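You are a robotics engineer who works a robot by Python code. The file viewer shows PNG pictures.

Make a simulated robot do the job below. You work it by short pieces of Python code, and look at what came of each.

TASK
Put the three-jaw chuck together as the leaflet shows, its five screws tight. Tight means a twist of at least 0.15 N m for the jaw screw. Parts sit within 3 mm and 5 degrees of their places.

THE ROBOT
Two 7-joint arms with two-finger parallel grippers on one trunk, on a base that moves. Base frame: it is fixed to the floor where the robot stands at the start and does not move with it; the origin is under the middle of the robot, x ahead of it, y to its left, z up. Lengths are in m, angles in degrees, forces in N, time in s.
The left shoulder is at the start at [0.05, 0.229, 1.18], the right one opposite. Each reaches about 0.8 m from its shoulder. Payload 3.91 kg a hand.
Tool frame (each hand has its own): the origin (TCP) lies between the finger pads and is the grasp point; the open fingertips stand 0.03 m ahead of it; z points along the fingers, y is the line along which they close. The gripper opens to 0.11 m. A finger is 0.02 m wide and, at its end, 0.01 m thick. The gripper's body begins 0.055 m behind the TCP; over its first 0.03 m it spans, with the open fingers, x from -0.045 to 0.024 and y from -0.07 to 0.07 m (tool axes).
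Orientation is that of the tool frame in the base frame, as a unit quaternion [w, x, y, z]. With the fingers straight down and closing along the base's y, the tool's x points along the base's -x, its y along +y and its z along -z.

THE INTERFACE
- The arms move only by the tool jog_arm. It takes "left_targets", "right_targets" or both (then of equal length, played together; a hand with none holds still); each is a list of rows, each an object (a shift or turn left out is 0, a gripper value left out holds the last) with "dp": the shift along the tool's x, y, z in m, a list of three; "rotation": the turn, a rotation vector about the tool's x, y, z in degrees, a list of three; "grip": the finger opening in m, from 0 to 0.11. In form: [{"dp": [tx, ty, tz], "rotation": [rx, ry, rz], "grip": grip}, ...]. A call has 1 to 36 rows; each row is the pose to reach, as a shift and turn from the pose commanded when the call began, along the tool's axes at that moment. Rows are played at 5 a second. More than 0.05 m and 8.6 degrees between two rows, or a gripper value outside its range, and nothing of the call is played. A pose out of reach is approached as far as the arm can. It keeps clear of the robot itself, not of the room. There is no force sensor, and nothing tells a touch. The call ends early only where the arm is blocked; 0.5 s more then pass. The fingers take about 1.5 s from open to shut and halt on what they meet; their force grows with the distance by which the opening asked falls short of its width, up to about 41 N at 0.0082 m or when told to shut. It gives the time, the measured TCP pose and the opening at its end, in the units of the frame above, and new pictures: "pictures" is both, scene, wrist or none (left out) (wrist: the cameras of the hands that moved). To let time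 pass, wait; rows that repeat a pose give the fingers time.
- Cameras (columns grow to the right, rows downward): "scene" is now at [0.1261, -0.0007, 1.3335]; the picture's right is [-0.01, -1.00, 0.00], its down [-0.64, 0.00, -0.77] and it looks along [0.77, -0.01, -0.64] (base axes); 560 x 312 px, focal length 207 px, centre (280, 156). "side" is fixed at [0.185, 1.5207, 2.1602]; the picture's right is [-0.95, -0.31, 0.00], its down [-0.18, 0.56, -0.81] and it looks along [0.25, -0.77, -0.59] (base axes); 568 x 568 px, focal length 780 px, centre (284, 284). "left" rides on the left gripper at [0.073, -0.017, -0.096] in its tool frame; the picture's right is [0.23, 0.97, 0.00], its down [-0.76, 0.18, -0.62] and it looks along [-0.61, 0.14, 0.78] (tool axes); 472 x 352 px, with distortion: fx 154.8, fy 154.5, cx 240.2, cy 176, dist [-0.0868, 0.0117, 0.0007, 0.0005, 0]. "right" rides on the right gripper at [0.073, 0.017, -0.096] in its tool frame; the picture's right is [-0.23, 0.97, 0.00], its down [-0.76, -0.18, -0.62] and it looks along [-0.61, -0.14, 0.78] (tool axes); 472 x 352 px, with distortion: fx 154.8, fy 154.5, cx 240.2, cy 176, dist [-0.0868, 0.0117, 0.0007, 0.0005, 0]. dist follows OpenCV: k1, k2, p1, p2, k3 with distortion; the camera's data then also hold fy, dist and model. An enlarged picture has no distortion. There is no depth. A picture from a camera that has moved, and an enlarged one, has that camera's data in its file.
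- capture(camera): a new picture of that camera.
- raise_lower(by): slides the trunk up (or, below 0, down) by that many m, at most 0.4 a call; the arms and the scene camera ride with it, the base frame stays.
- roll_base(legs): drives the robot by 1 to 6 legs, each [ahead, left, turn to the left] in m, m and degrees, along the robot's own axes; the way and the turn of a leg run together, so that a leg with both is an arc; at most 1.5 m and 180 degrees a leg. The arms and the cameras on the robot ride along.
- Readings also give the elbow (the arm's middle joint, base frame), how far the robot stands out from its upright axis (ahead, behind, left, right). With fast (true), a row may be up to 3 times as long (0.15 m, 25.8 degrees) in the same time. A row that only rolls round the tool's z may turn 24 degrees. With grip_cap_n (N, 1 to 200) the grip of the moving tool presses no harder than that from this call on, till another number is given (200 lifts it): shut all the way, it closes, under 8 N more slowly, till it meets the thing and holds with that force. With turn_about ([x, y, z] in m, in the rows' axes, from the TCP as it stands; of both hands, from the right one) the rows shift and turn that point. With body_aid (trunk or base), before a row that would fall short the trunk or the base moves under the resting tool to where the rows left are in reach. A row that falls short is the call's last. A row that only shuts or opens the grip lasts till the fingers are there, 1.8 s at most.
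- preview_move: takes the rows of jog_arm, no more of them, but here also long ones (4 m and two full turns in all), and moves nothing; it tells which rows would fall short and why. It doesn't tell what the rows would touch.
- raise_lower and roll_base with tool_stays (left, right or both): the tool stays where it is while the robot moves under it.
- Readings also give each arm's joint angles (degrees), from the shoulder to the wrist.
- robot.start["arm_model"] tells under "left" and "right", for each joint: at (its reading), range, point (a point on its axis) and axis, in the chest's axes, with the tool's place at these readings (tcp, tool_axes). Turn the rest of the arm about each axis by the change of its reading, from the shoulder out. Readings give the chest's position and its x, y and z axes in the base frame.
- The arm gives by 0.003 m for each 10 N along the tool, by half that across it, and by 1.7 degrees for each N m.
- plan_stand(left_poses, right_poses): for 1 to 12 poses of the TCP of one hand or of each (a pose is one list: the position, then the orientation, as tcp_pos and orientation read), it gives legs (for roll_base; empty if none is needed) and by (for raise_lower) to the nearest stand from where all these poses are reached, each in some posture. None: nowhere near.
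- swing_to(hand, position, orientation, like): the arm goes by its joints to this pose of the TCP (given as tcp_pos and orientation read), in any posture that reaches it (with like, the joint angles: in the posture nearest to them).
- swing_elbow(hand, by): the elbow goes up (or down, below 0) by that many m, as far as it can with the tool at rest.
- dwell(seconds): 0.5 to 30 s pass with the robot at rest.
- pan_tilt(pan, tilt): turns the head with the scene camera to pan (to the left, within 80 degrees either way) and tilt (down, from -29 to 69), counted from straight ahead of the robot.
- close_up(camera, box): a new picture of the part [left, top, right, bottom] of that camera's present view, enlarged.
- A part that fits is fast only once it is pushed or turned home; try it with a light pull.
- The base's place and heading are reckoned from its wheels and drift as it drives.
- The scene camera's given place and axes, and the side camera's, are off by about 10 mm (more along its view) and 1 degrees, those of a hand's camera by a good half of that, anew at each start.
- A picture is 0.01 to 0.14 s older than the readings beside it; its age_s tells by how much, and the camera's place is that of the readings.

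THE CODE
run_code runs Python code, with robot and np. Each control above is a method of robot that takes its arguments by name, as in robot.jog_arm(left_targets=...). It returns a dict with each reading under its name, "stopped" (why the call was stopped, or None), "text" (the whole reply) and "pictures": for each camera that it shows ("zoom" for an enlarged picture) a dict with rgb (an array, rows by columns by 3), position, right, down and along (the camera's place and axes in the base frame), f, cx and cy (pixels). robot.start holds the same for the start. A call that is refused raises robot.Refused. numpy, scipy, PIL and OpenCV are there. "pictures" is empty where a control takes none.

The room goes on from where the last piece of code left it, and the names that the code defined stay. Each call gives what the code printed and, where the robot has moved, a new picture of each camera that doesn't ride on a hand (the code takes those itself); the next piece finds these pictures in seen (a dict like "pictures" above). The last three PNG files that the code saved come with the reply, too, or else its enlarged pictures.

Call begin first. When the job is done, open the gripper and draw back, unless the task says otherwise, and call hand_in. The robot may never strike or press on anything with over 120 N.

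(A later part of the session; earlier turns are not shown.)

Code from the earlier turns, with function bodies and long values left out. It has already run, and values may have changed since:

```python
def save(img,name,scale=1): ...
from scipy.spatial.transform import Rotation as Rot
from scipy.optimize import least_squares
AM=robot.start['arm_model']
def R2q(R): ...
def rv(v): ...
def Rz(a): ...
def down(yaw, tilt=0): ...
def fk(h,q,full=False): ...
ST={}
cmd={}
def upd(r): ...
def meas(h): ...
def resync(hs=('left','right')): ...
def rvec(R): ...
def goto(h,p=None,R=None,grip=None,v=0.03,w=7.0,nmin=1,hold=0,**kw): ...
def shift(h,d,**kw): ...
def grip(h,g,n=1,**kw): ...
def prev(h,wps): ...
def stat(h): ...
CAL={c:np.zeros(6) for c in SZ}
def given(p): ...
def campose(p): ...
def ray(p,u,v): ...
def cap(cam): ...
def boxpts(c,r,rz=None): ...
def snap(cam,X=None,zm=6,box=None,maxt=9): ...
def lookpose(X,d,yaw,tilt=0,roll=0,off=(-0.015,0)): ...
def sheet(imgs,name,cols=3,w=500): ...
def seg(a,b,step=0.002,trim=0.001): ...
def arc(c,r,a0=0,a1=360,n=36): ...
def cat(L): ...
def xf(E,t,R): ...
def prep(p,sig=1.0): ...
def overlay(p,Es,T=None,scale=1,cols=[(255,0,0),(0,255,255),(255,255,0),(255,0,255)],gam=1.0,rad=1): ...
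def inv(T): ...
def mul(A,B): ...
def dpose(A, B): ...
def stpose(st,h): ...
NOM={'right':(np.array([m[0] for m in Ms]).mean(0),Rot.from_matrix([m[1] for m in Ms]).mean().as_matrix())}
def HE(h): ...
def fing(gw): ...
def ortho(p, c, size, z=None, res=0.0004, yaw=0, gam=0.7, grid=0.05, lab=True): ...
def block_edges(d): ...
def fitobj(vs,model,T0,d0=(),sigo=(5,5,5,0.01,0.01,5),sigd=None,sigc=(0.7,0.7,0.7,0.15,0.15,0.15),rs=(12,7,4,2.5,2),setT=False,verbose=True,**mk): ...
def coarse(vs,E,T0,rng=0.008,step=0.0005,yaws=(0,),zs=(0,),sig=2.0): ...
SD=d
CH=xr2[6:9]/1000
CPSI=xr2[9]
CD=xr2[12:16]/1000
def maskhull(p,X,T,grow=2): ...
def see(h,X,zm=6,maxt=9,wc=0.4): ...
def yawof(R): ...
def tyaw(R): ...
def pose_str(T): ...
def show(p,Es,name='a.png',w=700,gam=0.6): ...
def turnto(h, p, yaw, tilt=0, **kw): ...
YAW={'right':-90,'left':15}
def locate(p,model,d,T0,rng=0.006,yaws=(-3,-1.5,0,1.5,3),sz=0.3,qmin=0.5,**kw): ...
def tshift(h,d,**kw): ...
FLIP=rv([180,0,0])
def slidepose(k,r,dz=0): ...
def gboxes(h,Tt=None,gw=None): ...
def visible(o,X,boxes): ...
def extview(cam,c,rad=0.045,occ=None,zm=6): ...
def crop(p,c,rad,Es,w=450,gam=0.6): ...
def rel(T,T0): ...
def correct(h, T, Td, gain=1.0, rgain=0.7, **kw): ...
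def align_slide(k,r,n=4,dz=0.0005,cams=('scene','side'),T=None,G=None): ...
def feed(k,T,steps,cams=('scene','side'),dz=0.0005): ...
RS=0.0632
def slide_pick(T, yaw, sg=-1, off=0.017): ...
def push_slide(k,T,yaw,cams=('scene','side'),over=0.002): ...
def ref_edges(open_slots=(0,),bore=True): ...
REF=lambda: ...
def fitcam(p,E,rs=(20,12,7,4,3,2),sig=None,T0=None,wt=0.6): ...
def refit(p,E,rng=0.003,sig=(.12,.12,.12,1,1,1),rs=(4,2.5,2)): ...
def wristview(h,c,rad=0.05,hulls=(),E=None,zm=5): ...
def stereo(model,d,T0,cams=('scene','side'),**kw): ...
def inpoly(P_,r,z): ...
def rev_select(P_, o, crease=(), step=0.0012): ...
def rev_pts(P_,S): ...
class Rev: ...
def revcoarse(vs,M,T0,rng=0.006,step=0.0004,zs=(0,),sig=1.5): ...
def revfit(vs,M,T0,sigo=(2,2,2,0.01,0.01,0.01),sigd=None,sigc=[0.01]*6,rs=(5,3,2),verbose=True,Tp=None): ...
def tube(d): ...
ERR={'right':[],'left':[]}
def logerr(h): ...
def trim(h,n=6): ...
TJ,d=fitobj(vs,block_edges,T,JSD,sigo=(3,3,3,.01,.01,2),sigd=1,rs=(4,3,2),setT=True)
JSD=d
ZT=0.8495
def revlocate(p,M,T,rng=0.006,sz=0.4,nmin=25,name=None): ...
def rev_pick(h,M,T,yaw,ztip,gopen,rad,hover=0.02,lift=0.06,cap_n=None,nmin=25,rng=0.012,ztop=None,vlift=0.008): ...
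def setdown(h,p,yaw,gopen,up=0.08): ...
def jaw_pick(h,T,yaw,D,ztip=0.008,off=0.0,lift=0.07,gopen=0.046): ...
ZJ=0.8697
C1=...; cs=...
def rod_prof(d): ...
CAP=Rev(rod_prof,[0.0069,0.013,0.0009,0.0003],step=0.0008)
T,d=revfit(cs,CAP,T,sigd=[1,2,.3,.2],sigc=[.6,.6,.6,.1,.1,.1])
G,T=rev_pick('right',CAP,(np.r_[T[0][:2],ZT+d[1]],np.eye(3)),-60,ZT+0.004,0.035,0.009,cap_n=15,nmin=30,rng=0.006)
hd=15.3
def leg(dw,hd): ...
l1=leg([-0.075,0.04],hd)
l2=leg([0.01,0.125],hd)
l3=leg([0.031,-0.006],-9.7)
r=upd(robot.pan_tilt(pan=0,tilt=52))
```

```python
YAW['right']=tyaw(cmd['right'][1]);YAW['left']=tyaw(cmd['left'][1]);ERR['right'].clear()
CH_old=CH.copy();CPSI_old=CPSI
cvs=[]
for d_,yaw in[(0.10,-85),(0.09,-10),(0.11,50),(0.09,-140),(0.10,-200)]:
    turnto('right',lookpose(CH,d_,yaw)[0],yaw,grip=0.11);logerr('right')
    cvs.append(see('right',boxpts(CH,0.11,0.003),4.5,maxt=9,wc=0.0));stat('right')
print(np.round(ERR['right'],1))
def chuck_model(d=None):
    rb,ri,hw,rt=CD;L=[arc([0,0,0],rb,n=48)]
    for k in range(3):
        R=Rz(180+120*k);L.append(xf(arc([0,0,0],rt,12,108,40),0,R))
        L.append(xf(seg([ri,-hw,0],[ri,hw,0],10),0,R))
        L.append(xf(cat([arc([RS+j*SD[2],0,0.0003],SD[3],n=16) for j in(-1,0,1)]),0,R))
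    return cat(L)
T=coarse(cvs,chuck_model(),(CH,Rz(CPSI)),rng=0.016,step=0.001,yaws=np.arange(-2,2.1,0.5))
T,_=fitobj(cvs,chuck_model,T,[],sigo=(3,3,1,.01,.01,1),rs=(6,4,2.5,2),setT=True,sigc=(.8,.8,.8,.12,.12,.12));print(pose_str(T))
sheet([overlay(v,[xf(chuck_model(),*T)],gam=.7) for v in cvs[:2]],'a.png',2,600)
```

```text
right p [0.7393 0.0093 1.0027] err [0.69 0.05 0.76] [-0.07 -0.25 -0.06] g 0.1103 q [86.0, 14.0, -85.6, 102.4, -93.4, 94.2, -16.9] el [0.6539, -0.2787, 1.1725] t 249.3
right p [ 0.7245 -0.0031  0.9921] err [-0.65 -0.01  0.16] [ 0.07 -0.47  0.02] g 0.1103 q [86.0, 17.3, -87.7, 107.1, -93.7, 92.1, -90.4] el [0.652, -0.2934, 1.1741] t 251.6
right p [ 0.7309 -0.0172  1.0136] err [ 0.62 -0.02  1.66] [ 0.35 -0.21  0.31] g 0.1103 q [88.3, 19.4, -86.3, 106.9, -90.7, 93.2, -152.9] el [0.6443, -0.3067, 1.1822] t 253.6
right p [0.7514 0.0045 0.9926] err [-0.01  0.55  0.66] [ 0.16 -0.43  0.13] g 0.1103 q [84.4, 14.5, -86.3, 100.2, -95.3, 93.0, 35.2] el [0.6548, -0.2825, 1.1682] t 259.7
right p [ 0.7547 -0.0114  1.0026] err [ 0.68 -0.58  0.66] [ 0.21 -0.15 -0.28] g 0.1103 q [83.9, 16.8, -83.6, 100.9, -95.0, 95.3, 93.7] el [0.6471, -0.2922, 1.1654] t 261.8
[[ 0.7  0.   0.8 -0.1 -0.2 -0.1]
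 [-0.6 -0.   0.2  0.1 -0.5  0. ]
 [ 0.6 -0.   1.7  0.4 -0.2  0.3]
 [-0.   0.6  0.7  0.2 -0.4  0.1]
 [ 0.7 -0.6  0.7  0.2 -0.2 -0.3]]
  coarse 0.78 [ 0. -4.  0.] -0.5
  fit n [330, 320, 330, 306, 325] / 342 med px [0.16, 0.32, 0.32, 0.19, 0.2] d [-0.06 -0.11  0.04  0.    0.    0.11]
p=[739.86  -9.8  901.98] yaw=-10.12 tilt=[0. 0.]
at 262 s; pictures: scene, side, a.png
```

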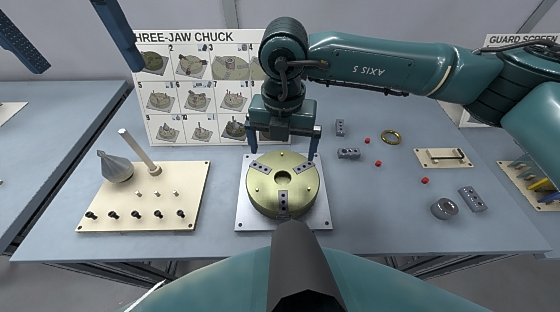

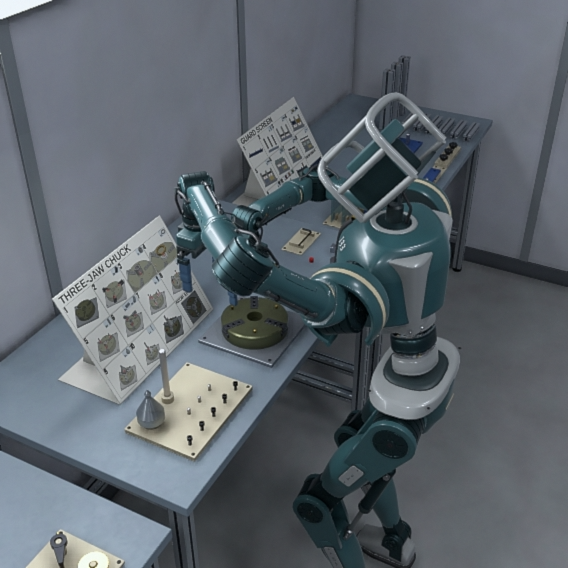

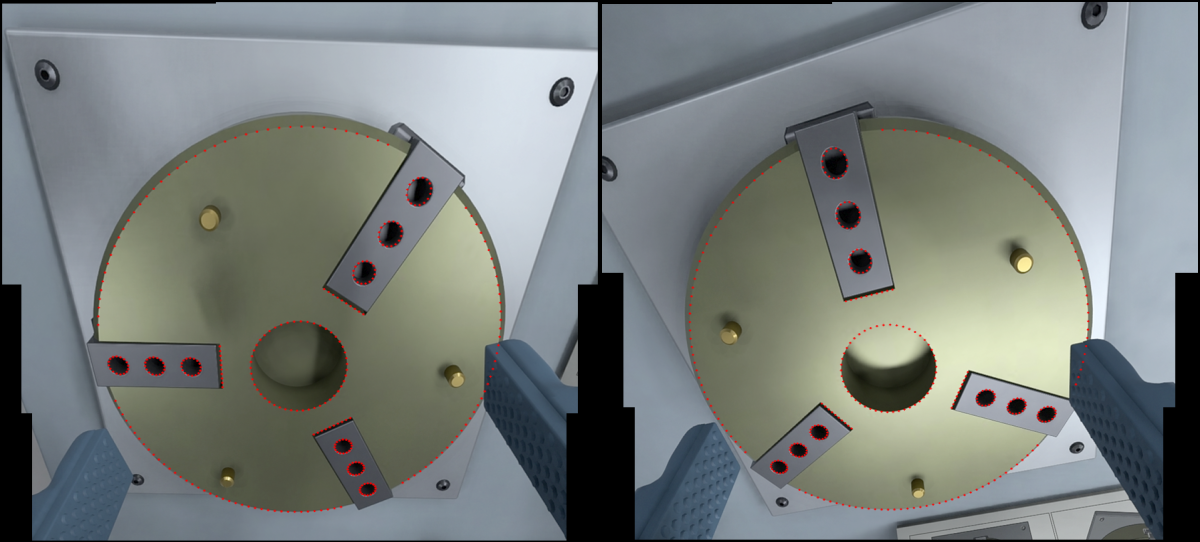

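```python
CH=T[0].copy();CPSI=yawof(T[1]);trim('right')
def old2new(p): return CH+Rz(CPSI-CPSI_old)@(np.array(p)-CH_old)
def cw(p): return CH+Rz(CPSI)@np.array(p,float)
def cl_(p): return np.round((np.array(p)-CH)@Rz(CPSI)*1000,2)
SLT={}
for k in range(3):
    T,_=fitobj(cvs,block_edges,slidepose(k,RS,0.0004),SD,sigo=(1,1,.5,.01,.01,1),sigc=[.01]*6,rs=(4,2.5,2));SLT[k]=T;print(k,rel(T,slidepose(k,0)))
NIP=Rev(rod_prof,[0.0032,0.009,0.0008,0.0],step=0.0008,zmin=-0.0075)
NIPS=[]
for k in range(3):
    a=np.radians(120*k);T0=(cw([0.068*np.cos(a),0.068*np.sin(a),0.009]),np.eye(3))
    T=revcoarse(cvs,NIP,T0,rng=0.004,zs=(-.002,-.001,0,.001,.002));T,d=revfit(cvs,NIP,T,sigd=[.5,.01,.3,.01]);print(cl_(T[0]));NIPS.append(T)
def dome(d):
    r,h=d;return [(0,-h),(r,-h),(r,-h+0.0006),(r*0.8,-h*0.4),(r*0.45,0),(0,0)]
PS=Rev(dome,[0.0048,0.0028],step=0.0008);PSS=[]
for sx,sy in[(1,1),(1,-1),(-1,1),(-1,-1)]:
    T0=(cw([sx*0.099,sy*0.099,-0.040]),np.eye(3))
    T=revcoarse(cvs,PS,T0,rng=0.006,zs=np.arange(-.004,.0041,.001));T,d=revfit(cvs,PS,T,sigd=[.5,.5]);print(cl_(T[0]));PSS.append(T)
v=cvs[0];show(v,[NIP.E(T,v) for T in NIPS]+[PS.E(T,v) for T in PSS],w=900)
```

```text
trim [ 0.27 -0.    0.78  0.14 -0.3   0.02]
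  fit n [116, 115, 116, 116, 116] / 116 med px [0.39, 0.65, 0.37, 0.44, 0.34] d [ 0.14 -0.07  0.2   0.    0.    0.27]
0 [63.05  0.04  0.6   0.    0.    0.27]
  fit n [116, 116, 116, 76, 116] / 116 med px [0.48, 0.37, 0.25, 0.33, 0.38] d [ 0.12  0.32  0.28  0.    0.   -0.15]
1 [62.94  0.22  0.68  0.    0.   -0.15]
  fit n [116, 108, 116, 116, 116] / 116 med px [0.48, 0.31, 0.46, 0.55, 0.35] d [ 0.15 -0.24  0.35  0.    0.   -0.04]
2 [63.11 -0.27  0.75  0.    0.   -0.04]
  coarse 0.66 [ 0.4 -0.4 -1. ]
  rev good/n ['27/30', '21/29', '26/29', '16/29', '24/30'] d [-0.24  0.34 -0.06  0.    0.    0.  ] [3.47 9.   0.8  0.  ]
[68.16 -0.03  7.94]
  coarse 0.69 [ 0.   0.4 -1. ]
  rev good/n ['25/29', '24/29', '25/29', '26/29', '23/29'] d [-0.11 -0.23 -0.15  0.    0.    0.  ] [3.46 9.   0.8  0.  ]
[-34.13  59.04   7.85]
  coarse 0.58 [ 0.4 -0.4  0. ]
  rev good/n ['15/28', '8/28', '23/29', '21/28', '17/28'] d [-0.27 -0.14 -0.1   0.    0.    0.  ] [2.95 9.   0.8  0.  ]
[-33.78 -59.4    8.9 ]
  coarse 0.68 [-2.  -1.6  3. ]
  rev good/n ['33/33', '20/33', '33/33', '0/33', '23/33'] d [-0.1   0.05 -0.04  0.    0.    0.  ] [4.27 2.8 ]
[ 97.2   97.11 -37.04]
  coarse 0.44 [-1.6  2.   3. ]
  rev good/n ['35/35', '34/34', '0/33', '6/33', '0/33'] d [ 0.16 -0.31 -0.74  0.    0.    0.  ] [4.23 2.62]
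[ 97.29 -97.59 -37.74]
  coarse 0.82 [ 1.6 -2.   2. ]
  rev good/n ['34/34', '22/34', '25/34', '34/34', '35/35'] d [-0.03  0.03  0.34  0.    0.    0.  ] [4.35 2.74]
[-97.1   97.33 -37.66]
  coarse 0.35 [1.6 0.8 1. ]
  rev good/n ['12/34', '18/33', '0/33', '33/33', '0/33'] d [0.23 0.39 0.68 0.   0.   0.  ] [4.27 2.48]
[-97.41 -97.5  -38.32]
at 262 s; pictures: a.png
```

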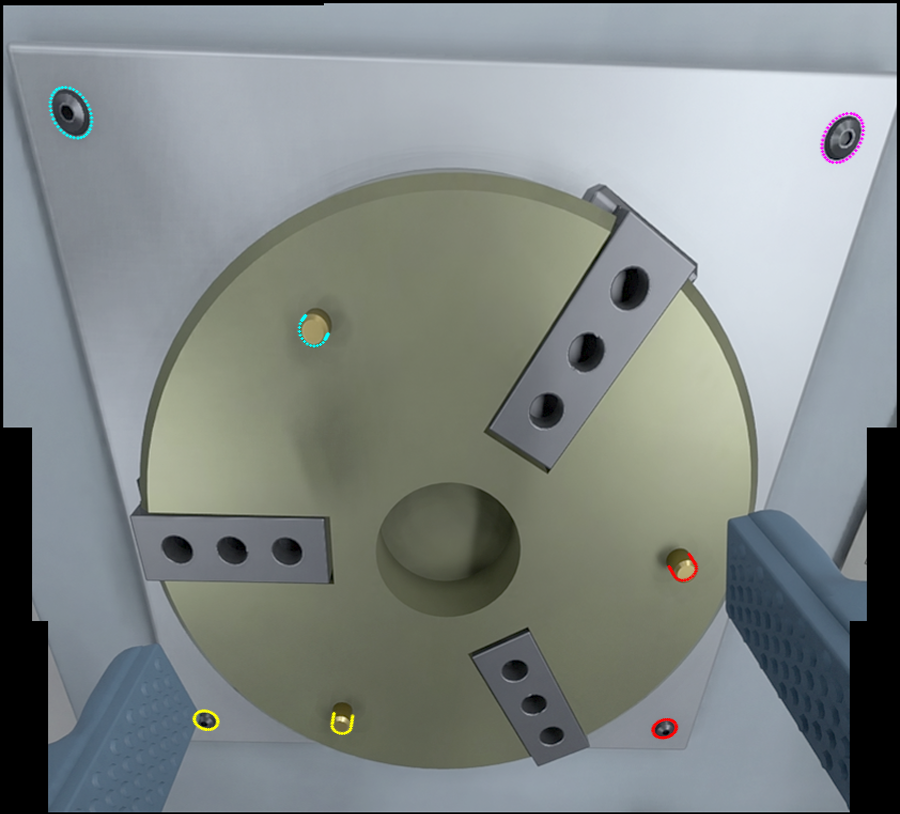

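```python
NIP.d=np.array([0.00346,0.0079,0.0008,0]);NIP.zmin=-0.0068;PS.d=np.array([0.00428,0.0027])
NIPS=[(cw(Rz(120*k)@[0.06817,0,0.0079]),np.eye(3)) for k in range(3)]
PSS=[(cw([sx*0.09725,sy*0.09725,-0.0376]),np.eye(3)) for sx,sy in[(1,1),(1,-1),(-1,1),(-1,-1)]]
STATE={'bore':True,'holes':{0:[-1,0,1],1:[-1,0,1],2:[-1,0,1]},'ends':[0,1,2],'nips':[0,1,2],'occ':[],'more':[]}
def hidden_by_body(o,X):
    s=np.linspace(0.02,1,50);d=o-X;d=d/d[:,2:3]*np.maximum(CH[2]-X[:,2:3],0)
    Y=X[:,None]+s[None,:,None]*d[:,None];return (np.hypot(Y[...,0]-CH[0],Y[...,1]-CH[1])<0.0905).any(1)
def REFV(p):
    rb,ri,hw,rt=CD;L=[arc([0,0,0],rb,n=48)] if STATE['bore'] else []
    for k in range(3):
        R=Rz(180+120*k);L.append(xf(arc([0,0,0],rt,12,108,40),0,R))
        if k in STATE['ends']: L.append(xf(seg([ri,-hw,0],[ri,hw,0],10),0,R))
    L=[xf(cat(L),CH,Rz(CPSI))]
    for k in range(3): L+=[xf(arc([j*SD[2],0,-0.0003],SD[3],n=12),*SLT[k]) for j in STATE['holes'][k]]
    L+=[NIP.E(NIPS[k],p) for k in STATE['nips']]
    o=campose(p)[0]
    for T in PSS:
        E=PS.E(T,p);ok=~hidden_by_body(o,E[0]);L.append((E[0][ok],E[1][ok]))
    L+=[f(p) for f in STATE['more']]
    E=cat(L);ok=visible(o,E[0],STATE['occ']);return E[0][ok],E[1][ok]
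def extview(cam,c,rad=0.045,occ=None,zm=6,ref=None):
    ref=(cam=='scene') if ref is None else ref
    X=np.vstack([boxpts(c,rad,0.015)]+([boxpts(CH,0.085,0.001)] if ref else []))
    p=snap(cam,X,zm,maxt=6);p['occ']=gboxes('right')+gboxes('left')+(occ or [])+STATE['occ'];prep(p)
    if ref:
        T,d,n,e=refit(p,REFV(p),rng=0.004,sig=[.1,.1,.1,1.5,1.5,1.5]);p['T']=T
        if n<50 or e>0.4: print('  scene ref weak',n,e,d)
    return p
def wristview(h,c,rad=0.05,hulls=(),zm=5,cr=0.06):
    p=see(h,np.vstack([boxpts(c,rad,0.004),boxpts(CH,cr,0.001)]),zm,maxt=6)
    q=dict(p);q['_v']=p['_v'].copy()
    for H_ in hulls: maskhull(q,H_,HE(h),3)
    T,d,n,e=refit(q,REFV(p));p['T']=T;p['tool']=mul(T,inv(HE(h)));p['occ']=list(STATE['occ'])
    print('  wrist ref n=%d med=%.2f'%(n,e),np.round(dpose(cmd[h],p['tool']),2));return p
turnto('right',[0.70,-0.27,1.03],-60)
def calfixed(cam,zm=6,rng=0.012):
    p=snap(cam,boxpts(CH-[0,0,0.02],0.14,0.02),zm,maxt=6);prep(p);p['occ']=gboxes('right')+gboxes('left')
    T,d,n,e=refit(p,REFV(p),rng=rng,sig=[.5,.5,.5,10,10,10],rs=(5,3,2,2));print(cam,d,n,e)
    D=mul(inv(given(p)),T);CAL[cam]=np.r_[rvec(D[1]),D[0]*1000];print(CAL[cam]);return p
ps=calfixed('scene')
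print(prev('left',[(np.array([0.72,0.12,1.12]),down(0)),lookpose(CH,0.11,0)]))
goto('left',[0.72,0.12,1.12],down(0));stat('left');turnto('left',lookpose(CH,0.11,0)[0],0);stat('left')
pl=snap('left',boxpts(CH,0.11,0.003),4.5)
show(ps,[REFV(ps)],'a.png',600);show(pl,[REFV(pl)],'b.png',900)
```

```text
scene [-0.2518 -0.0424 -0.0319  0.3998 -1.9988  1.1418] 517 0.18072830172925977
[ 0.3765  0.5919  0.9931 -5.1762 -3.956  13.2205]
left hand would fall short: row 2 (row 2: joint 1, 2 at its end (1 is at the shoulder); short by 0.128 m and 0.0 degrees; another posture of the arm reaches the last pose; with body_aid the robot looks for a place from which the rows are in reach)
left p [0.7194 0.1222 1.1177] err [-0.6  2.2 -2.3] [0.   0.11 0.  ] g 0.1099 q [-44.9, 144.6, 62.6, 121.0, 122.2, -74.6, 82.3] el [0.664, 0.4102, 1.3784] t 267.6
STOP: None |  ['left hand out of reach, approached as far as the arm can: row 2 (row 2: joint 1, 2 at its end (1 is at the shoulder); short by 0.013 m and 0.0 degrees)']
Traceback (most recent call last):
  File "code54", line 42, in <module>
    goto('left',[0.72,0.12,1.12],down(0));stat('left');turnto('left',lookpose(CH,0.11,0)[0],0);stat('left')
                                                       ~~~~~~^^^^^^^^^^^^^^^^^^^^^^^^^^^^^^^^^
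  File "code24", line 33, in turnto
    r=play(h,ps,[g]*len(ps),**kw);YAW[h]=yaw;return r
  File "code9", line 36, in play
    if check: raise Halt(r['text'])
              ^^^^^^^^^^^^^^^^^^^^^
Halt: time: 268.5
left_tcp_pos: [0.7213, 0.0871, 1.0909]
left_orientation: [-0.001, 0.0, 1.0, 0.0]
left_grip_width: 0.1099
left_joint angles: [-66.0, 146.8, 80.5, 118.5, 109.4, -84.1, 92.8]
left_elbow: [0.7172, 0.3874, 1.3049]
left hand out of reach, approached as far as the arm can: row 2 (row 2: joint 1, 2 at its end (1 is at the shoulder); short by 0.013 m and 0.0 degrees)
right_tcp_pos: [0.6997, -0.2695, 1.0312]
right_orientation: [-0.001, 0.5, 0.866, -0.003]
right_grip_width: 0.1103
right_joint angles: [84.3, 63.2, -78.8, 117.7, -89.5, 96.9, -75.8]
right_elbow: [0.4723, -0.4639, 1.1855]
left joints allow a turn about the tool's z of: [260.0, -80.0]
trunk travel left (down, up): [-0.417, 0.086]
robot x, y, heading: [0.3562, 0.0652, -10.0]
stands out: [0.457, 0.295, 0.443, 0.562]
chest position: [0.356, 0.0634, 1.1983]
chest axes: [[0.9846, -0.1747, 0.0004], [0.1747, 0.9846, 0.0002], [-0.0004, -0.0001, 1.0]]
head pan, tilt: [0.1, 52.0]
at 268 s; pictures: scene, side, 787_zoom.png, 788_zoom.png, 789_zoom.png
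```

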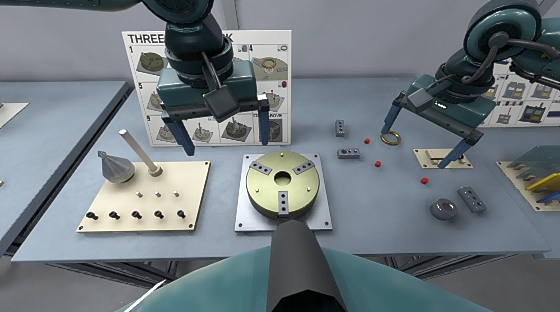

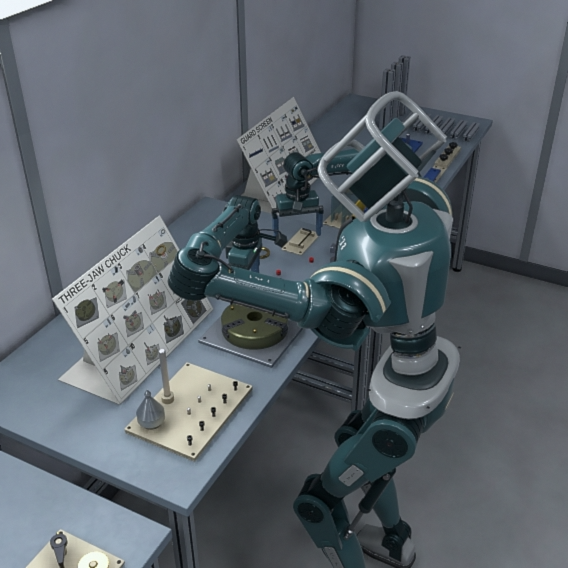

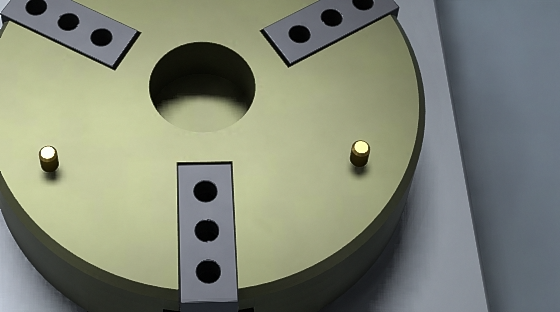

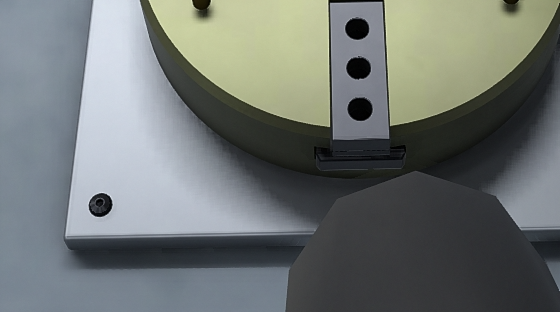

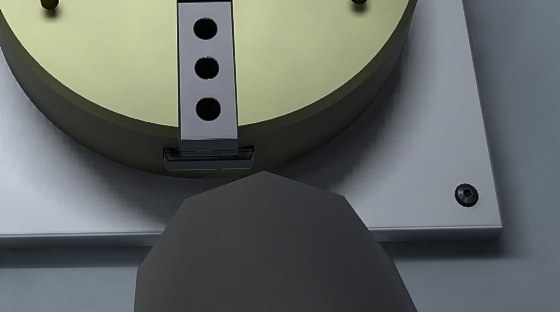

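```python
def chestT(): return np.array(ST['chest position'],float),np.array(ST['chest axes'],float).T
def ik(h,p,R,q0,wq=0.0003):
    C=chestT();pl,Rl=mul(inv(C),(np.array(p,float),R));rg=np.array(AM[h]['range']);q0=np.array(q0,float)
    def f(q):
        t,M=fk(h,q);return np.r_[(t-pl)*100,rvec(M@Rl.T)/10,(q-q0)*wq]
    s=least_squares(f,np.clip(q0,rg[:,0]+1,rg[:,1]-1),bounds=(rg[:,0],rg[:,1]));return s.x,np.linalg.norm(s.fun[:6])
print(chestT()[1]);print(mul(chestT(),fk('left',ST['left_joint angles']))[0],ST['left_tcp_pos'])
for tgt in [([0.72,0.2,1.15],0),([0.74,0,0.95],0),([0.72,0.33,0.90],0)]:
  for q0 in [[86,30,85,102,93,94,0],[86,30,-85,102,-93,94,0],[86,30,85,102,93,-94,0],[86,30,-85,102,93,-94,0],[86,30,85,102,-93,94,0],[86,30,-85,102,-93,-94,0]]:
    q,e=ik('left',tgt[0],down(tgt[1]),q0);
    if e<0.01 and abs(q-q0)[:6].max()<50: print(tgt,q0,np.round(q),mul(chestT(),(fk('left',q,True)[2][3],np.eye(3)))[0])
```

```text
[[ 0.9846  0.1747 -0.0004]
 [-0.1747  0.9846 -0.0001]
 [ 0.0004  0.0002  1.    ]]
[0.7216 0.0877 1.0914] [0.7213, 0.0871, 1.0909]
([0.72, 0.2, 1.15], 0) [86, 30, -85, 102, -93, 94, 0] [ 91.  51. -61. 125. -71. 114. -92.] [0.69   0.4708 1.2127]
([0.72, 0.2, 1.15], 0) [86, 30, -85, 102, 93, -94, 0] [ 109.   55.  -81.  125.  113. -103.   83.] [0.6682 0.4862 1.2638]
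([0.74, 0, 0.95], 0) [86, 30, -85, 102, -93, 94, 0] [ 83.  17. -93. 103. -98.  86. -84.] [0.753  0.2997 1.1615]
([0.74, 0, 0.95], 0) [86, 30, -85, 102, 93, -94, 0] [ 76.  17. -86. 103.  77. -93.  95.] [0.7473 0.3004 1.1288]
at 268 s; pictures: none, as the robot has not moved
```

```python
goto('left',[0.72,0.2,1.16],down(0));stat('left')
try:
    r=upd(robot.swing_to(hand='left',position=[0.74,0.2,1.13],orientation=R2q(down(0)),like=[91,51,-61,125,-71,110,-92]));print(r['text'])
except robot.Refused as e: print('refused',e)
resync(['left'])
```

```text
left p [0.7216 0.2018 1.1605] err [1.6 1.8 0.5] [-0.11  0.11  0.  ] g 0.1099 q [-46.1, 126.6, 72.0, 123.2, 121.0, -91.6, 76.2] el [0.6326, 0.4875, 1.3335] t 270.0
time: 275.7
left_tcp_pos: [0.7404, 0.2, 1.1311]
left_orientation: [-0.002, -0.001, 1.0, -0.002]
left_grip_width: 0.1099
left_joint angles: [-40.7, 129.5, 65.7, 117.9, -56.5, 90.3, -109.0]
left_elbow: [0.6271, 0.4806, 1.3032]
right_tcp_pos: [0.701, -0.2696, 1.0309]
right_orientation: [-0.001, 0.5, 0.866, -0.003]
right_grip_width: 0.1103
right_joint angles: [102.3, 62.9, -91.3, 116.4, -80.8, 96.4, -76.2]
right_elbow: [0.4699, -0.4589, 1.1871]
trunk travel left (down, up): [-0.417, 0.086]
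robot x, y, heading: [0.3563, 0.0651, -10.0]
stands out: [0.457, 0.295, 0.524, 0.558]
chest position: [0.3563, 0.0642, 1.1525]
chest axes: [[0.9846, -0.1747, 0.0], [0.1747, 0.9846, -0.0001], [0.0, 0.0001, 1.0]]
head pan, tilt: [0.1, 52.0]
at 276 s; pictures: scene, side
```

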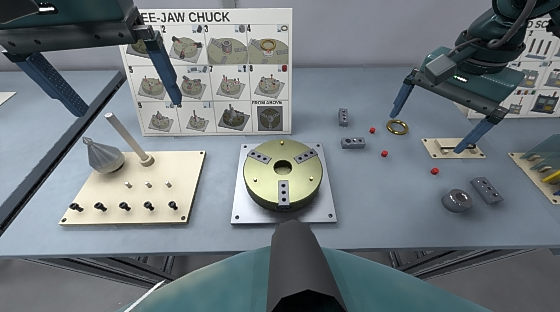

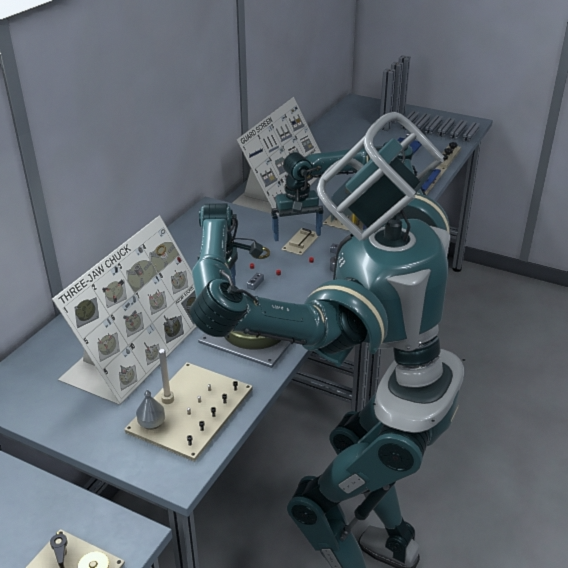

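```python
r=upd(robot.raise_lower(by=0.05));resync();print(ST['chest position'])
tp=np.array([0.76,0.50,1.09])
print(prev('left',[(np.array([0.75,0.4,1.15]),down(-10)),(tp,down(-10))]))
goto('left',[0.75,0.4,1.15],down(-10));goto('left',tp,down(-10));stat('left')
q,e=ik('left',tp+[0,-0.06,0],down(-10),[80,75,-70,90,-90,95,-130]);print(q,e)
try:
    r=upd(robot.swing_to(hand='left',position=list(map(float,tp+[0,-0.06,0])),orientation=R2q(down(-10)),like=list(map(float,q))))
except robot.Refused as e: print('refused',e)
resync();stat('left');print(ST['chest position'])
```

```text
[0.3562, 0.0629, 1.202]
every row is in reach
left p [0.7583 0.5003 1.0888] err [-1.7  0.3 -1.2] [-0.25 -0.21 -0.21] g 0.1099 q [-34.7, 80.9, 54.2, 108.2, -91.2, 110.3, -168.4] el [0.4898, 0.5858, 1.172] t 280.2
[  81.9415   92.459   -68.2793  115.1522  -83.7638  102.196  -156.5143] 3.155545166040623e-05
left p [0.7598 0.4386 1.091 ] err [0. 0. 0.] [0. 0. 0.] g 0.1099 q [45.2, 93.7, -31.1, 115.0, -81.7, 101.8, -156.6] el [0.5054, 0.5846, 1.2183] t 284.2
[0.3567, 0.0625, 1.1975]
at 284 s; pictures: scene, side
```

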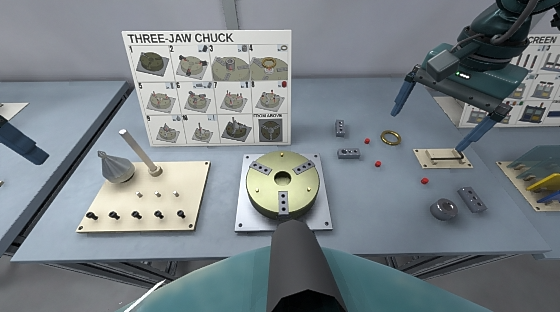

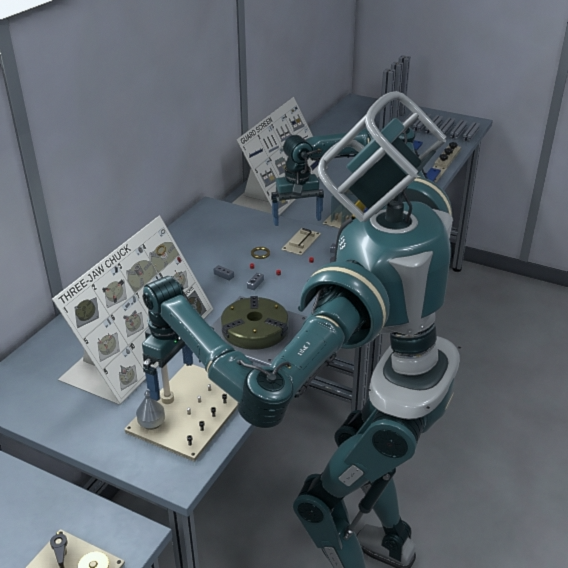

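```python
pd=calfixed('side',rng=0.01);YAW['left']=-10
print(prev('left',[(np.array([0.74,0.2,1.09]),down(0)),lookpose(CH,0.11,0)]))
turnto('left',[0.74,0.2,1.09],0);stat('left');logerr('left')
turnto('left',lookpose(CH,0.11,0)[0],0);stat('left');logerr('left')
pl=snap('left',boxpts(CH,0.11,0.003),4.5)
show(pd,[REFV(pd)],'a.png',600);show(pl,[REFV(pl)],'b.png',900)
```

```text
side [ -0.0404   0.3596   0.2524 -12.5674  -1.3611  -1.1881] 426 0.21579877178947
[  0.6648   0.3573   0.5654  10.5272   3.0895 -11.4538]
every row is in reach
left p [0.7409 0.2006 1.091 ] err [0.9 0.6 1. ] [-0.11  0.    0.23] g 0.1099 q [86.9, 54.4, -69.0, 125.1, -80.7, 106.0, -98.0] el [0.6806, 0.4817, 1.1921] t 286.5
left p [ 0.7254 -0.0096  1.0123] err [0.54 0.2  0.32] [0.   0.   0.23] g 0.1099 q [84.7, 15.4, -83.7, 105.0, -93.7, 96.0, -80.6] el [0.7561, 0.2919, 1.1729] t 288.7
at 289 s; pictures: scene, side, a.png, b.png
```

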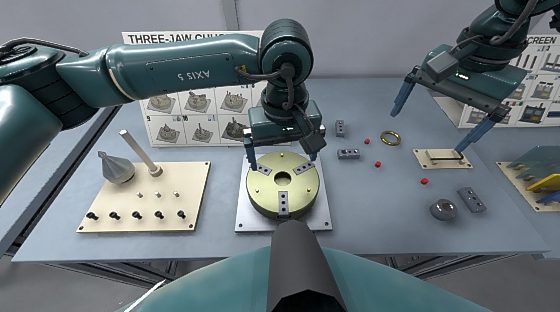

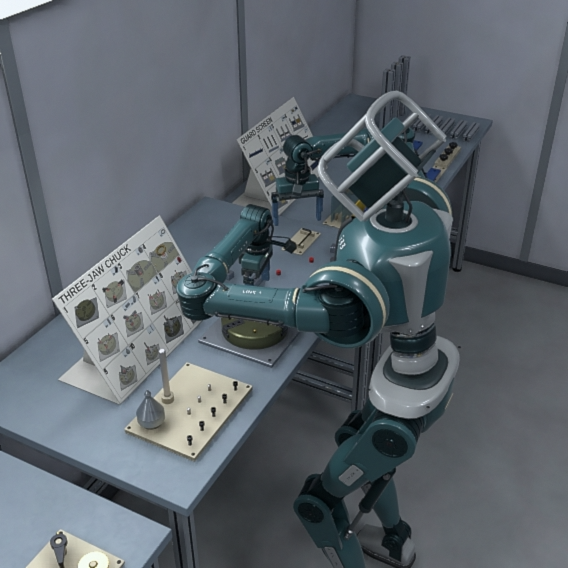

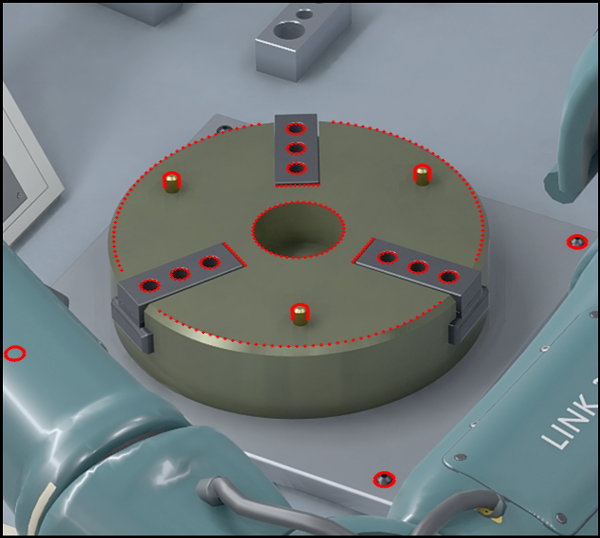

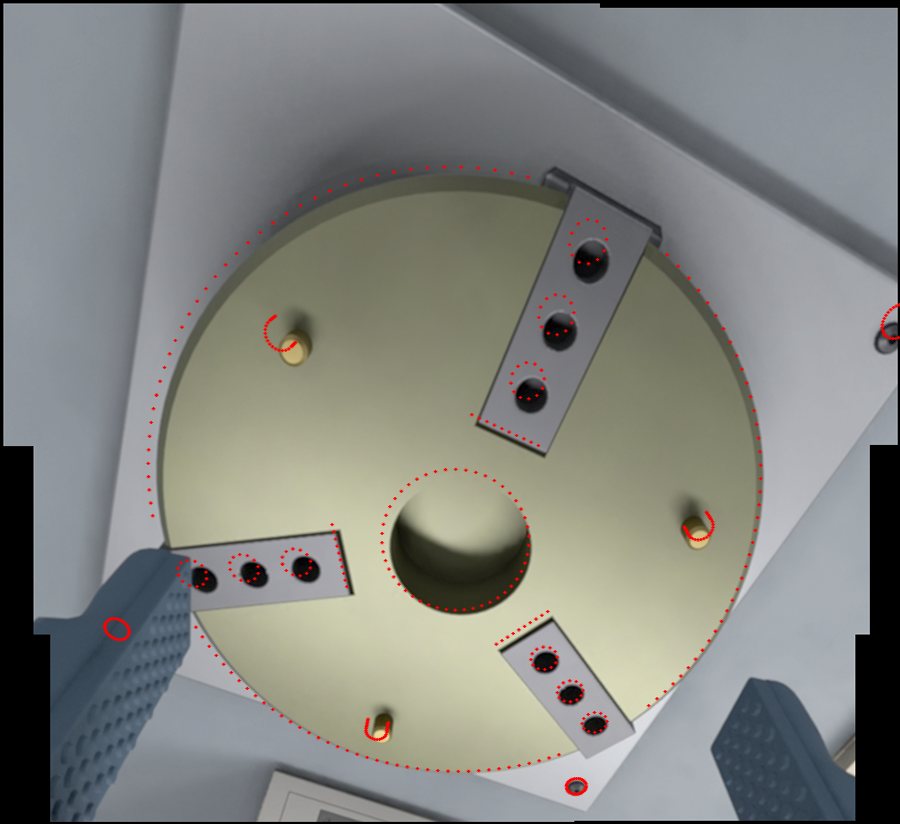

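```python
lv=[]
for s_ in [(0.11,0,0,0),(0.08,-50,0,0),(0.17,-20,0,0),(0.10,10,18,0),(0.09,50,0,0),(0.10,90,20,0),(0.14,130,0,0),(0.08,180,0,0),(0.11,120,0,18),(0.10,40,0,-18)]:
    if s_[3]==0: turnto('left',lookpose(CH,*s_)[0],s_[1],s_[2])
    else: goto('left',*lookpose(CH,*s_),hold=1);YAW['left']=s_[1]
    logerr('left');p=snap('left',boxpts(CH,0.11,0.003),4.5);p['cmd']=cmd['left'];lv.append(p)
stat('left');print(np.round(np.mean(ERR['left'],0),2),np.round(np.std(ERR['left'],0),2))
Ms=[mul(inv(stpose(v['st'],'left')),given(v)) for v in lv]
NOM['left']=(np.array([0.073,-0.017,-0.096]),Rot.from_matrix([m[1] for m in Ms]).mean().as_matrix());print(np.mean([m[0] for m in Ms],0),NOM['left'][1].T)
for v in lv:
    prep(v);v.pop('T',None);T,d,n,e=refit(v,REFV(v),rng=0.008,sig=[1,1,1,5,5,5],rs=(16,10,6,4,2.5,2));v['T']=T;D=mul(inv(given(v)),T);print(np.round(np.r_[rvec(D[1]),D[0]*1000],2),n,round(e,2))
```

```text
left p [ 0.7498 -0.0402  0.9984] err [1.57 2.92 1.32] [-0.17  0.13 -0.05] g 0.1099 q [91.5, 0.9, -95.3, 77.4, -76.7, 99.5, -53.3] el [0.7474, 0.212, 1.201] t 306.2
[ 1.71  1.24  0.68 -0.21 -0.11  0.21] [0.83 1.02 0.96 0.13 0.16 0.15]
[ 0.0725 -0.0166 -0.0957] [[ 0.2268  0.9739  0.0015]
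 [-0.7612  0.1782 -0.6236]
 [-0.6076  0.1403  0.7817]]
[ 0.29  0.3  -0.05 -2.61  0.54 -6.08] 438 0.4
[ 0.13  0.15 -0.09 -1.57 -0.99 -6.43] 437 0.33
[ 0.06  0.17 -0.11 -0.2  -1.38 -6.28] 508 0.33
[ 0.05  0.18 -0.08 -0.86  0.19 -7.  ] 442 0.43
[ 0.16  0.18 -0.11 -1.44 -2.38 -7.2 ] 485 0.36
[ 0.08  0.14 -0.24 -0.87 -0.86 -7.36] 388 0.28
[ 0.11  0.39 -0.13 -1.22 -1.04 -6.97] 460 0.28
[ 0.15  0.24 -0.21 -0.11 -0.35 -6.83] 433 0.38
[ 0.2   0.16 -0.11 -0.51 -0.73 -6.32] 457 0.36
[ 0.07  0.16 -0.22 -1.2  -1.42 -7.21] 449 0.44
at 306 s; pictures: scene, side, 886_zoom.png, 887_zoom.png, 888_zoom.png
```

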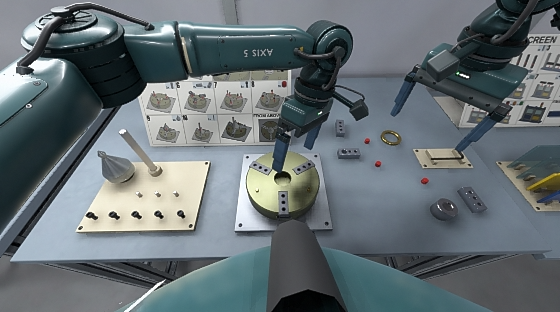

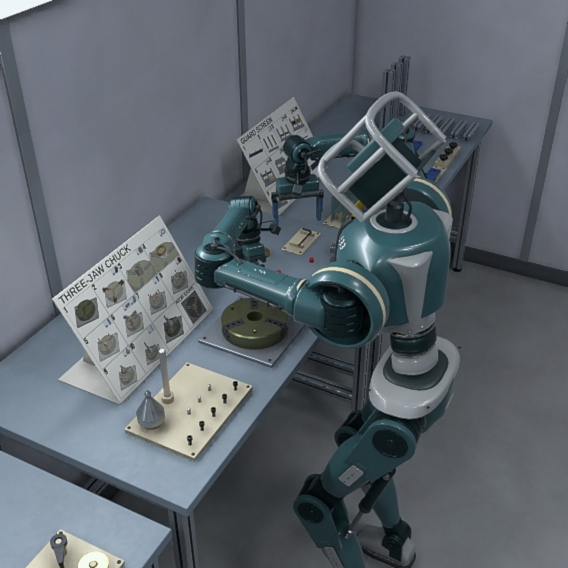

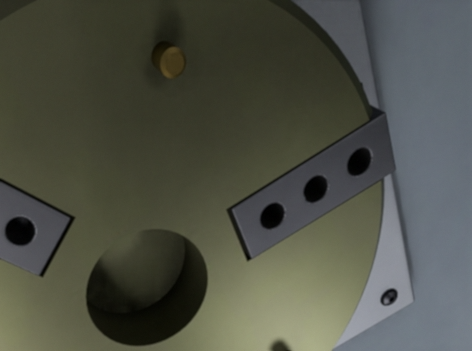

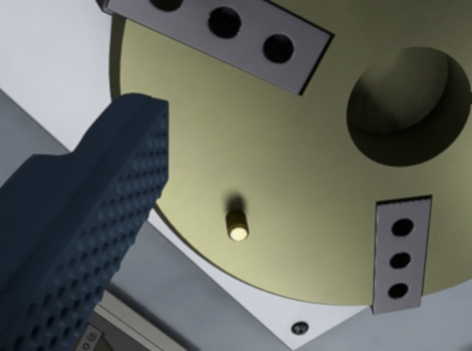

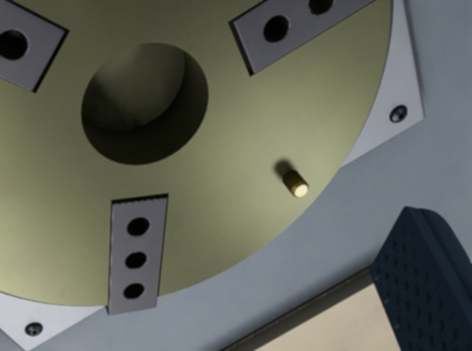

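```python
Ds=[mul(inv(given(v)),v['T']) for v in lv];CAL['left']=np.mean([np.r_[rvec(D[1]),D[0]*1000] for D in Ds],0);print(CAL['left'])
trim('left',10)
turnto('left',[0.72,0.12,1.03],0,grip=0.02);gw=ST['left_grip_width']
T=meas('left');X=np.array([[x,s*(gw/2+y),z] for x in(-.014,.014) for y in (-0.003,0.016) for z in(0.0,0.036) for s in (-1,1)])
p=snap('left',X@T[1].T+T[0],6);p['T']=HE('left');p['gw']=gw;fl=p;save(overlay(p,[fing(gw+0.002)],scale=2,gam=.7),'a.png')
tv=[]
for p_,yaw in[([0.73,0.28,1.05],-10),([0.73,0.39,1.05],-10)]:
    turnto('left',p_,yaw,grip=0.11);logerr('left');stat('left');tv.append(see('left',boxpts([0.78,0.33,0.865],0.13,0.01),4.5,maxt=12))
sheet([ortho(v,[0.775,0.33,0.86],(0.22,0.28),res=0.0004) for v in tv],'b.png',2,700)
```

```text
[ 0.1289  0.2071 -0.1338 -1.0574 -0.8421 -6.7682]
trim [ 1.91  1.41  0.69 -0.24 -0.13  0.21]
left p [0.7306 0.2798 1.0485] err [ 0.6 -0.2 -1.5] [-0.11  0.01  0.02] g 0.1101 q [94.0, 73.6, -86.5, 131.4, -84.1, 94.7, -121.9] el [0.6038, 0.5498, 1.2098] t 309.7
left p [0.729  0.3901 1.0497] err [-1.   0.1 -0.3] [-0.23  0.02  0.02] g 0.1101 q [92.0, 93.0, -84.2, 127.1, -85.1, 96.2, -145.6] el [0.5022, 0.5875, 1.2048] t 310.8
at 311 s; pictures: scene, side, a.png, b.png
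```

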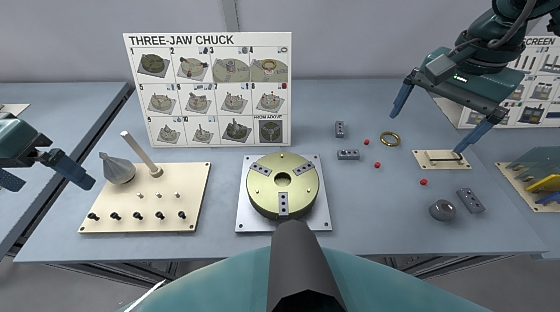

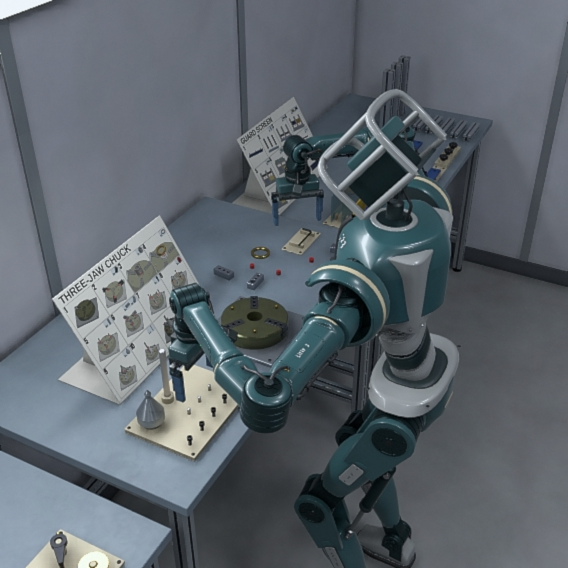

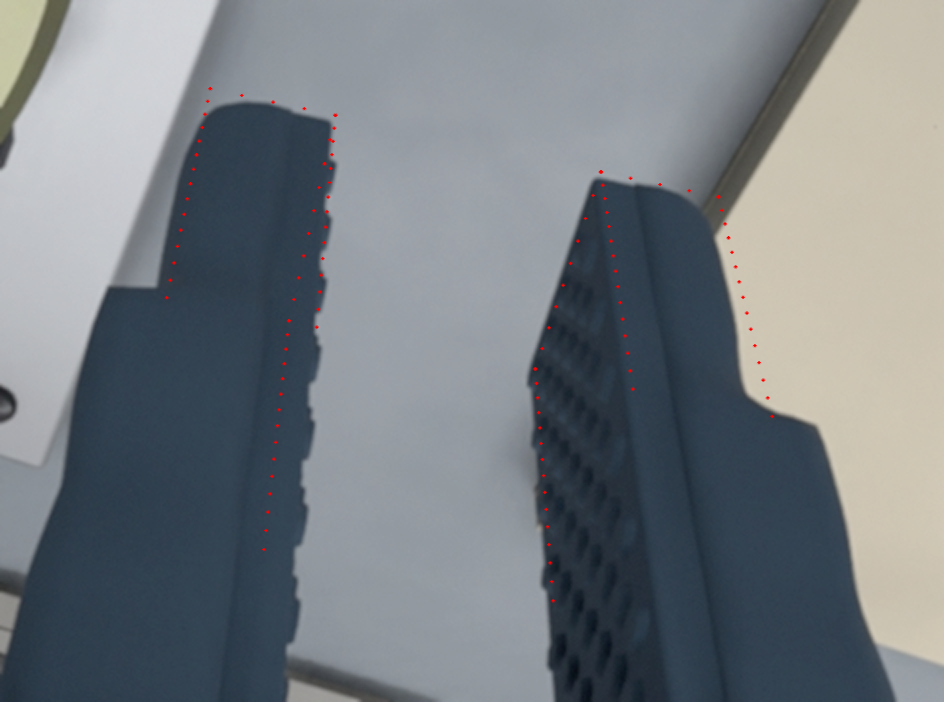

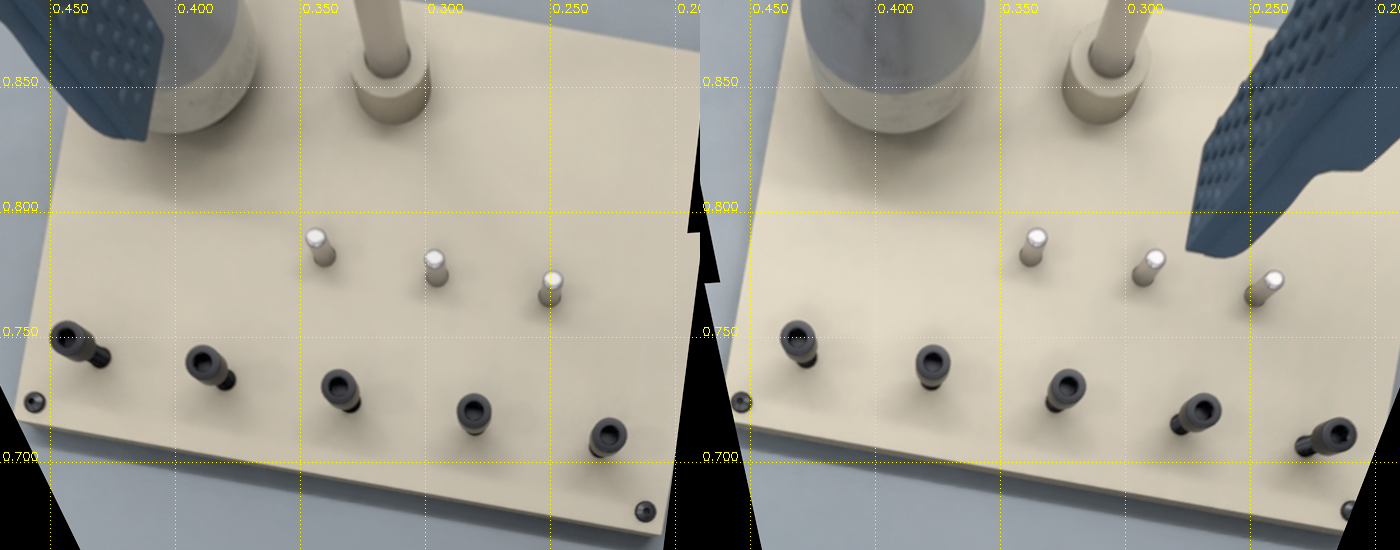

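```python
CAL['left'][3:5]+=[0.3,-0.33]
sc=cap('scene');o,d=ray(sc,445,206);B0=o+d*(ZT+0.033-o[2])/d[2];print(B0)
o,d=ray(sc,471,198);print('jaw2',o+d*(ZJ-o[2])/d[2])
YAW['right']=-60;bv=[]
for yaw,tl in[(-60,0),(-150,0),(-220,0),(-100,15)]:
    turnto('right',lookpose(B0,0.075,yaw,tl,off=(0,0))[0],yaw,tl,grip=0.075);logerr('right');bv.append(see('right',boxpts(B0-[0,0,0.015],0.035,0.025),wc=0.1));stat('right')
BUSH=Rev(tube,[0.0205,0.010,0.033,0.001,0.001])
T=revcoarse(bv,BUSH,(B0,np.eye(3)),rng=0.008,zs=np.arange(-0.004,0.0041,0.002))
T,d=revfit(bv,BUSH,T,sigd=[1,1,3,.3,.3],sigc=[.6,.6,.6,.1,.1,.1],rs=(10,6,4,2.5,2));BUSH.d=d;TB=T;print(T[0])
for v,C in zip(bv,revfit.cams): v['T']=C
sheet([crop(v,T[0]-[0,0,0.013],0.034,[BUSH.E(T,v)],380) for v in bv],'a.png',4,380);trim('right',4)
```

```text
[ 0.6084 -0.3646  0.8825]
jaw2 [ 0.6182 -0.4524  0.8697]
right p [ 0.6085 -0.3637  0.9575] err [0.15 0.88 0.  ] [-0.06 -0.1   0.1 ] g 0.0799 q [89.6, 89.1, -101.1, 125.6, -96.8, 80.6, -93.1] el [0.3363, -0.478, 1.1976] t 312.9
right p [ 0.6092 -0.3655  0.9582] err [ 0.85 -0.92  0.7 ] [0.11 0.03 0.02] g 0.0744 q [84.5, 89.1, -95.8, 125.3, -96.7, 80.8, -3.4] el [0.3363, -0.478, 1.1976] t 315.7
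right p [ 0.6087 -0.3658  0.9596] err [ 0.35 -1.22  2.1 ] [-0.08 -0.22 -0.13] g 0.0744 q [80.8, 89.2, -91.9, 125.4, -96.6, 80.9, 66.7] el [0.3363, -0.478, 1.1976] t 318.0
right p [ 0.6106 -0.3453  0.9553] err [-1.12  0.17  0.36] [ 0.3  -0.2  -0.04] g 0.0744 q [78.0, 79.6, -92.0, 130.5, -109.9, 92.5, -37.8] el [0.3862, -0.4807, 1.1905] t 321.7
  coarse 0.5 [-3.2 -0.4  0. ]
  rev good/n ['146/186', '131/184', '144/185', '111/167'] d [-0.52  0.06 -0.76  0.    0.    0.  ] [21.06 11.29 34.41  1.58  0.41]
[ 0.6046 -0.3649  0.8817]
trim [ 0.05 -0.27  0.79  0.07 -0.12 -0.02]
at 322 s; pictures: scene, side, a.png
```

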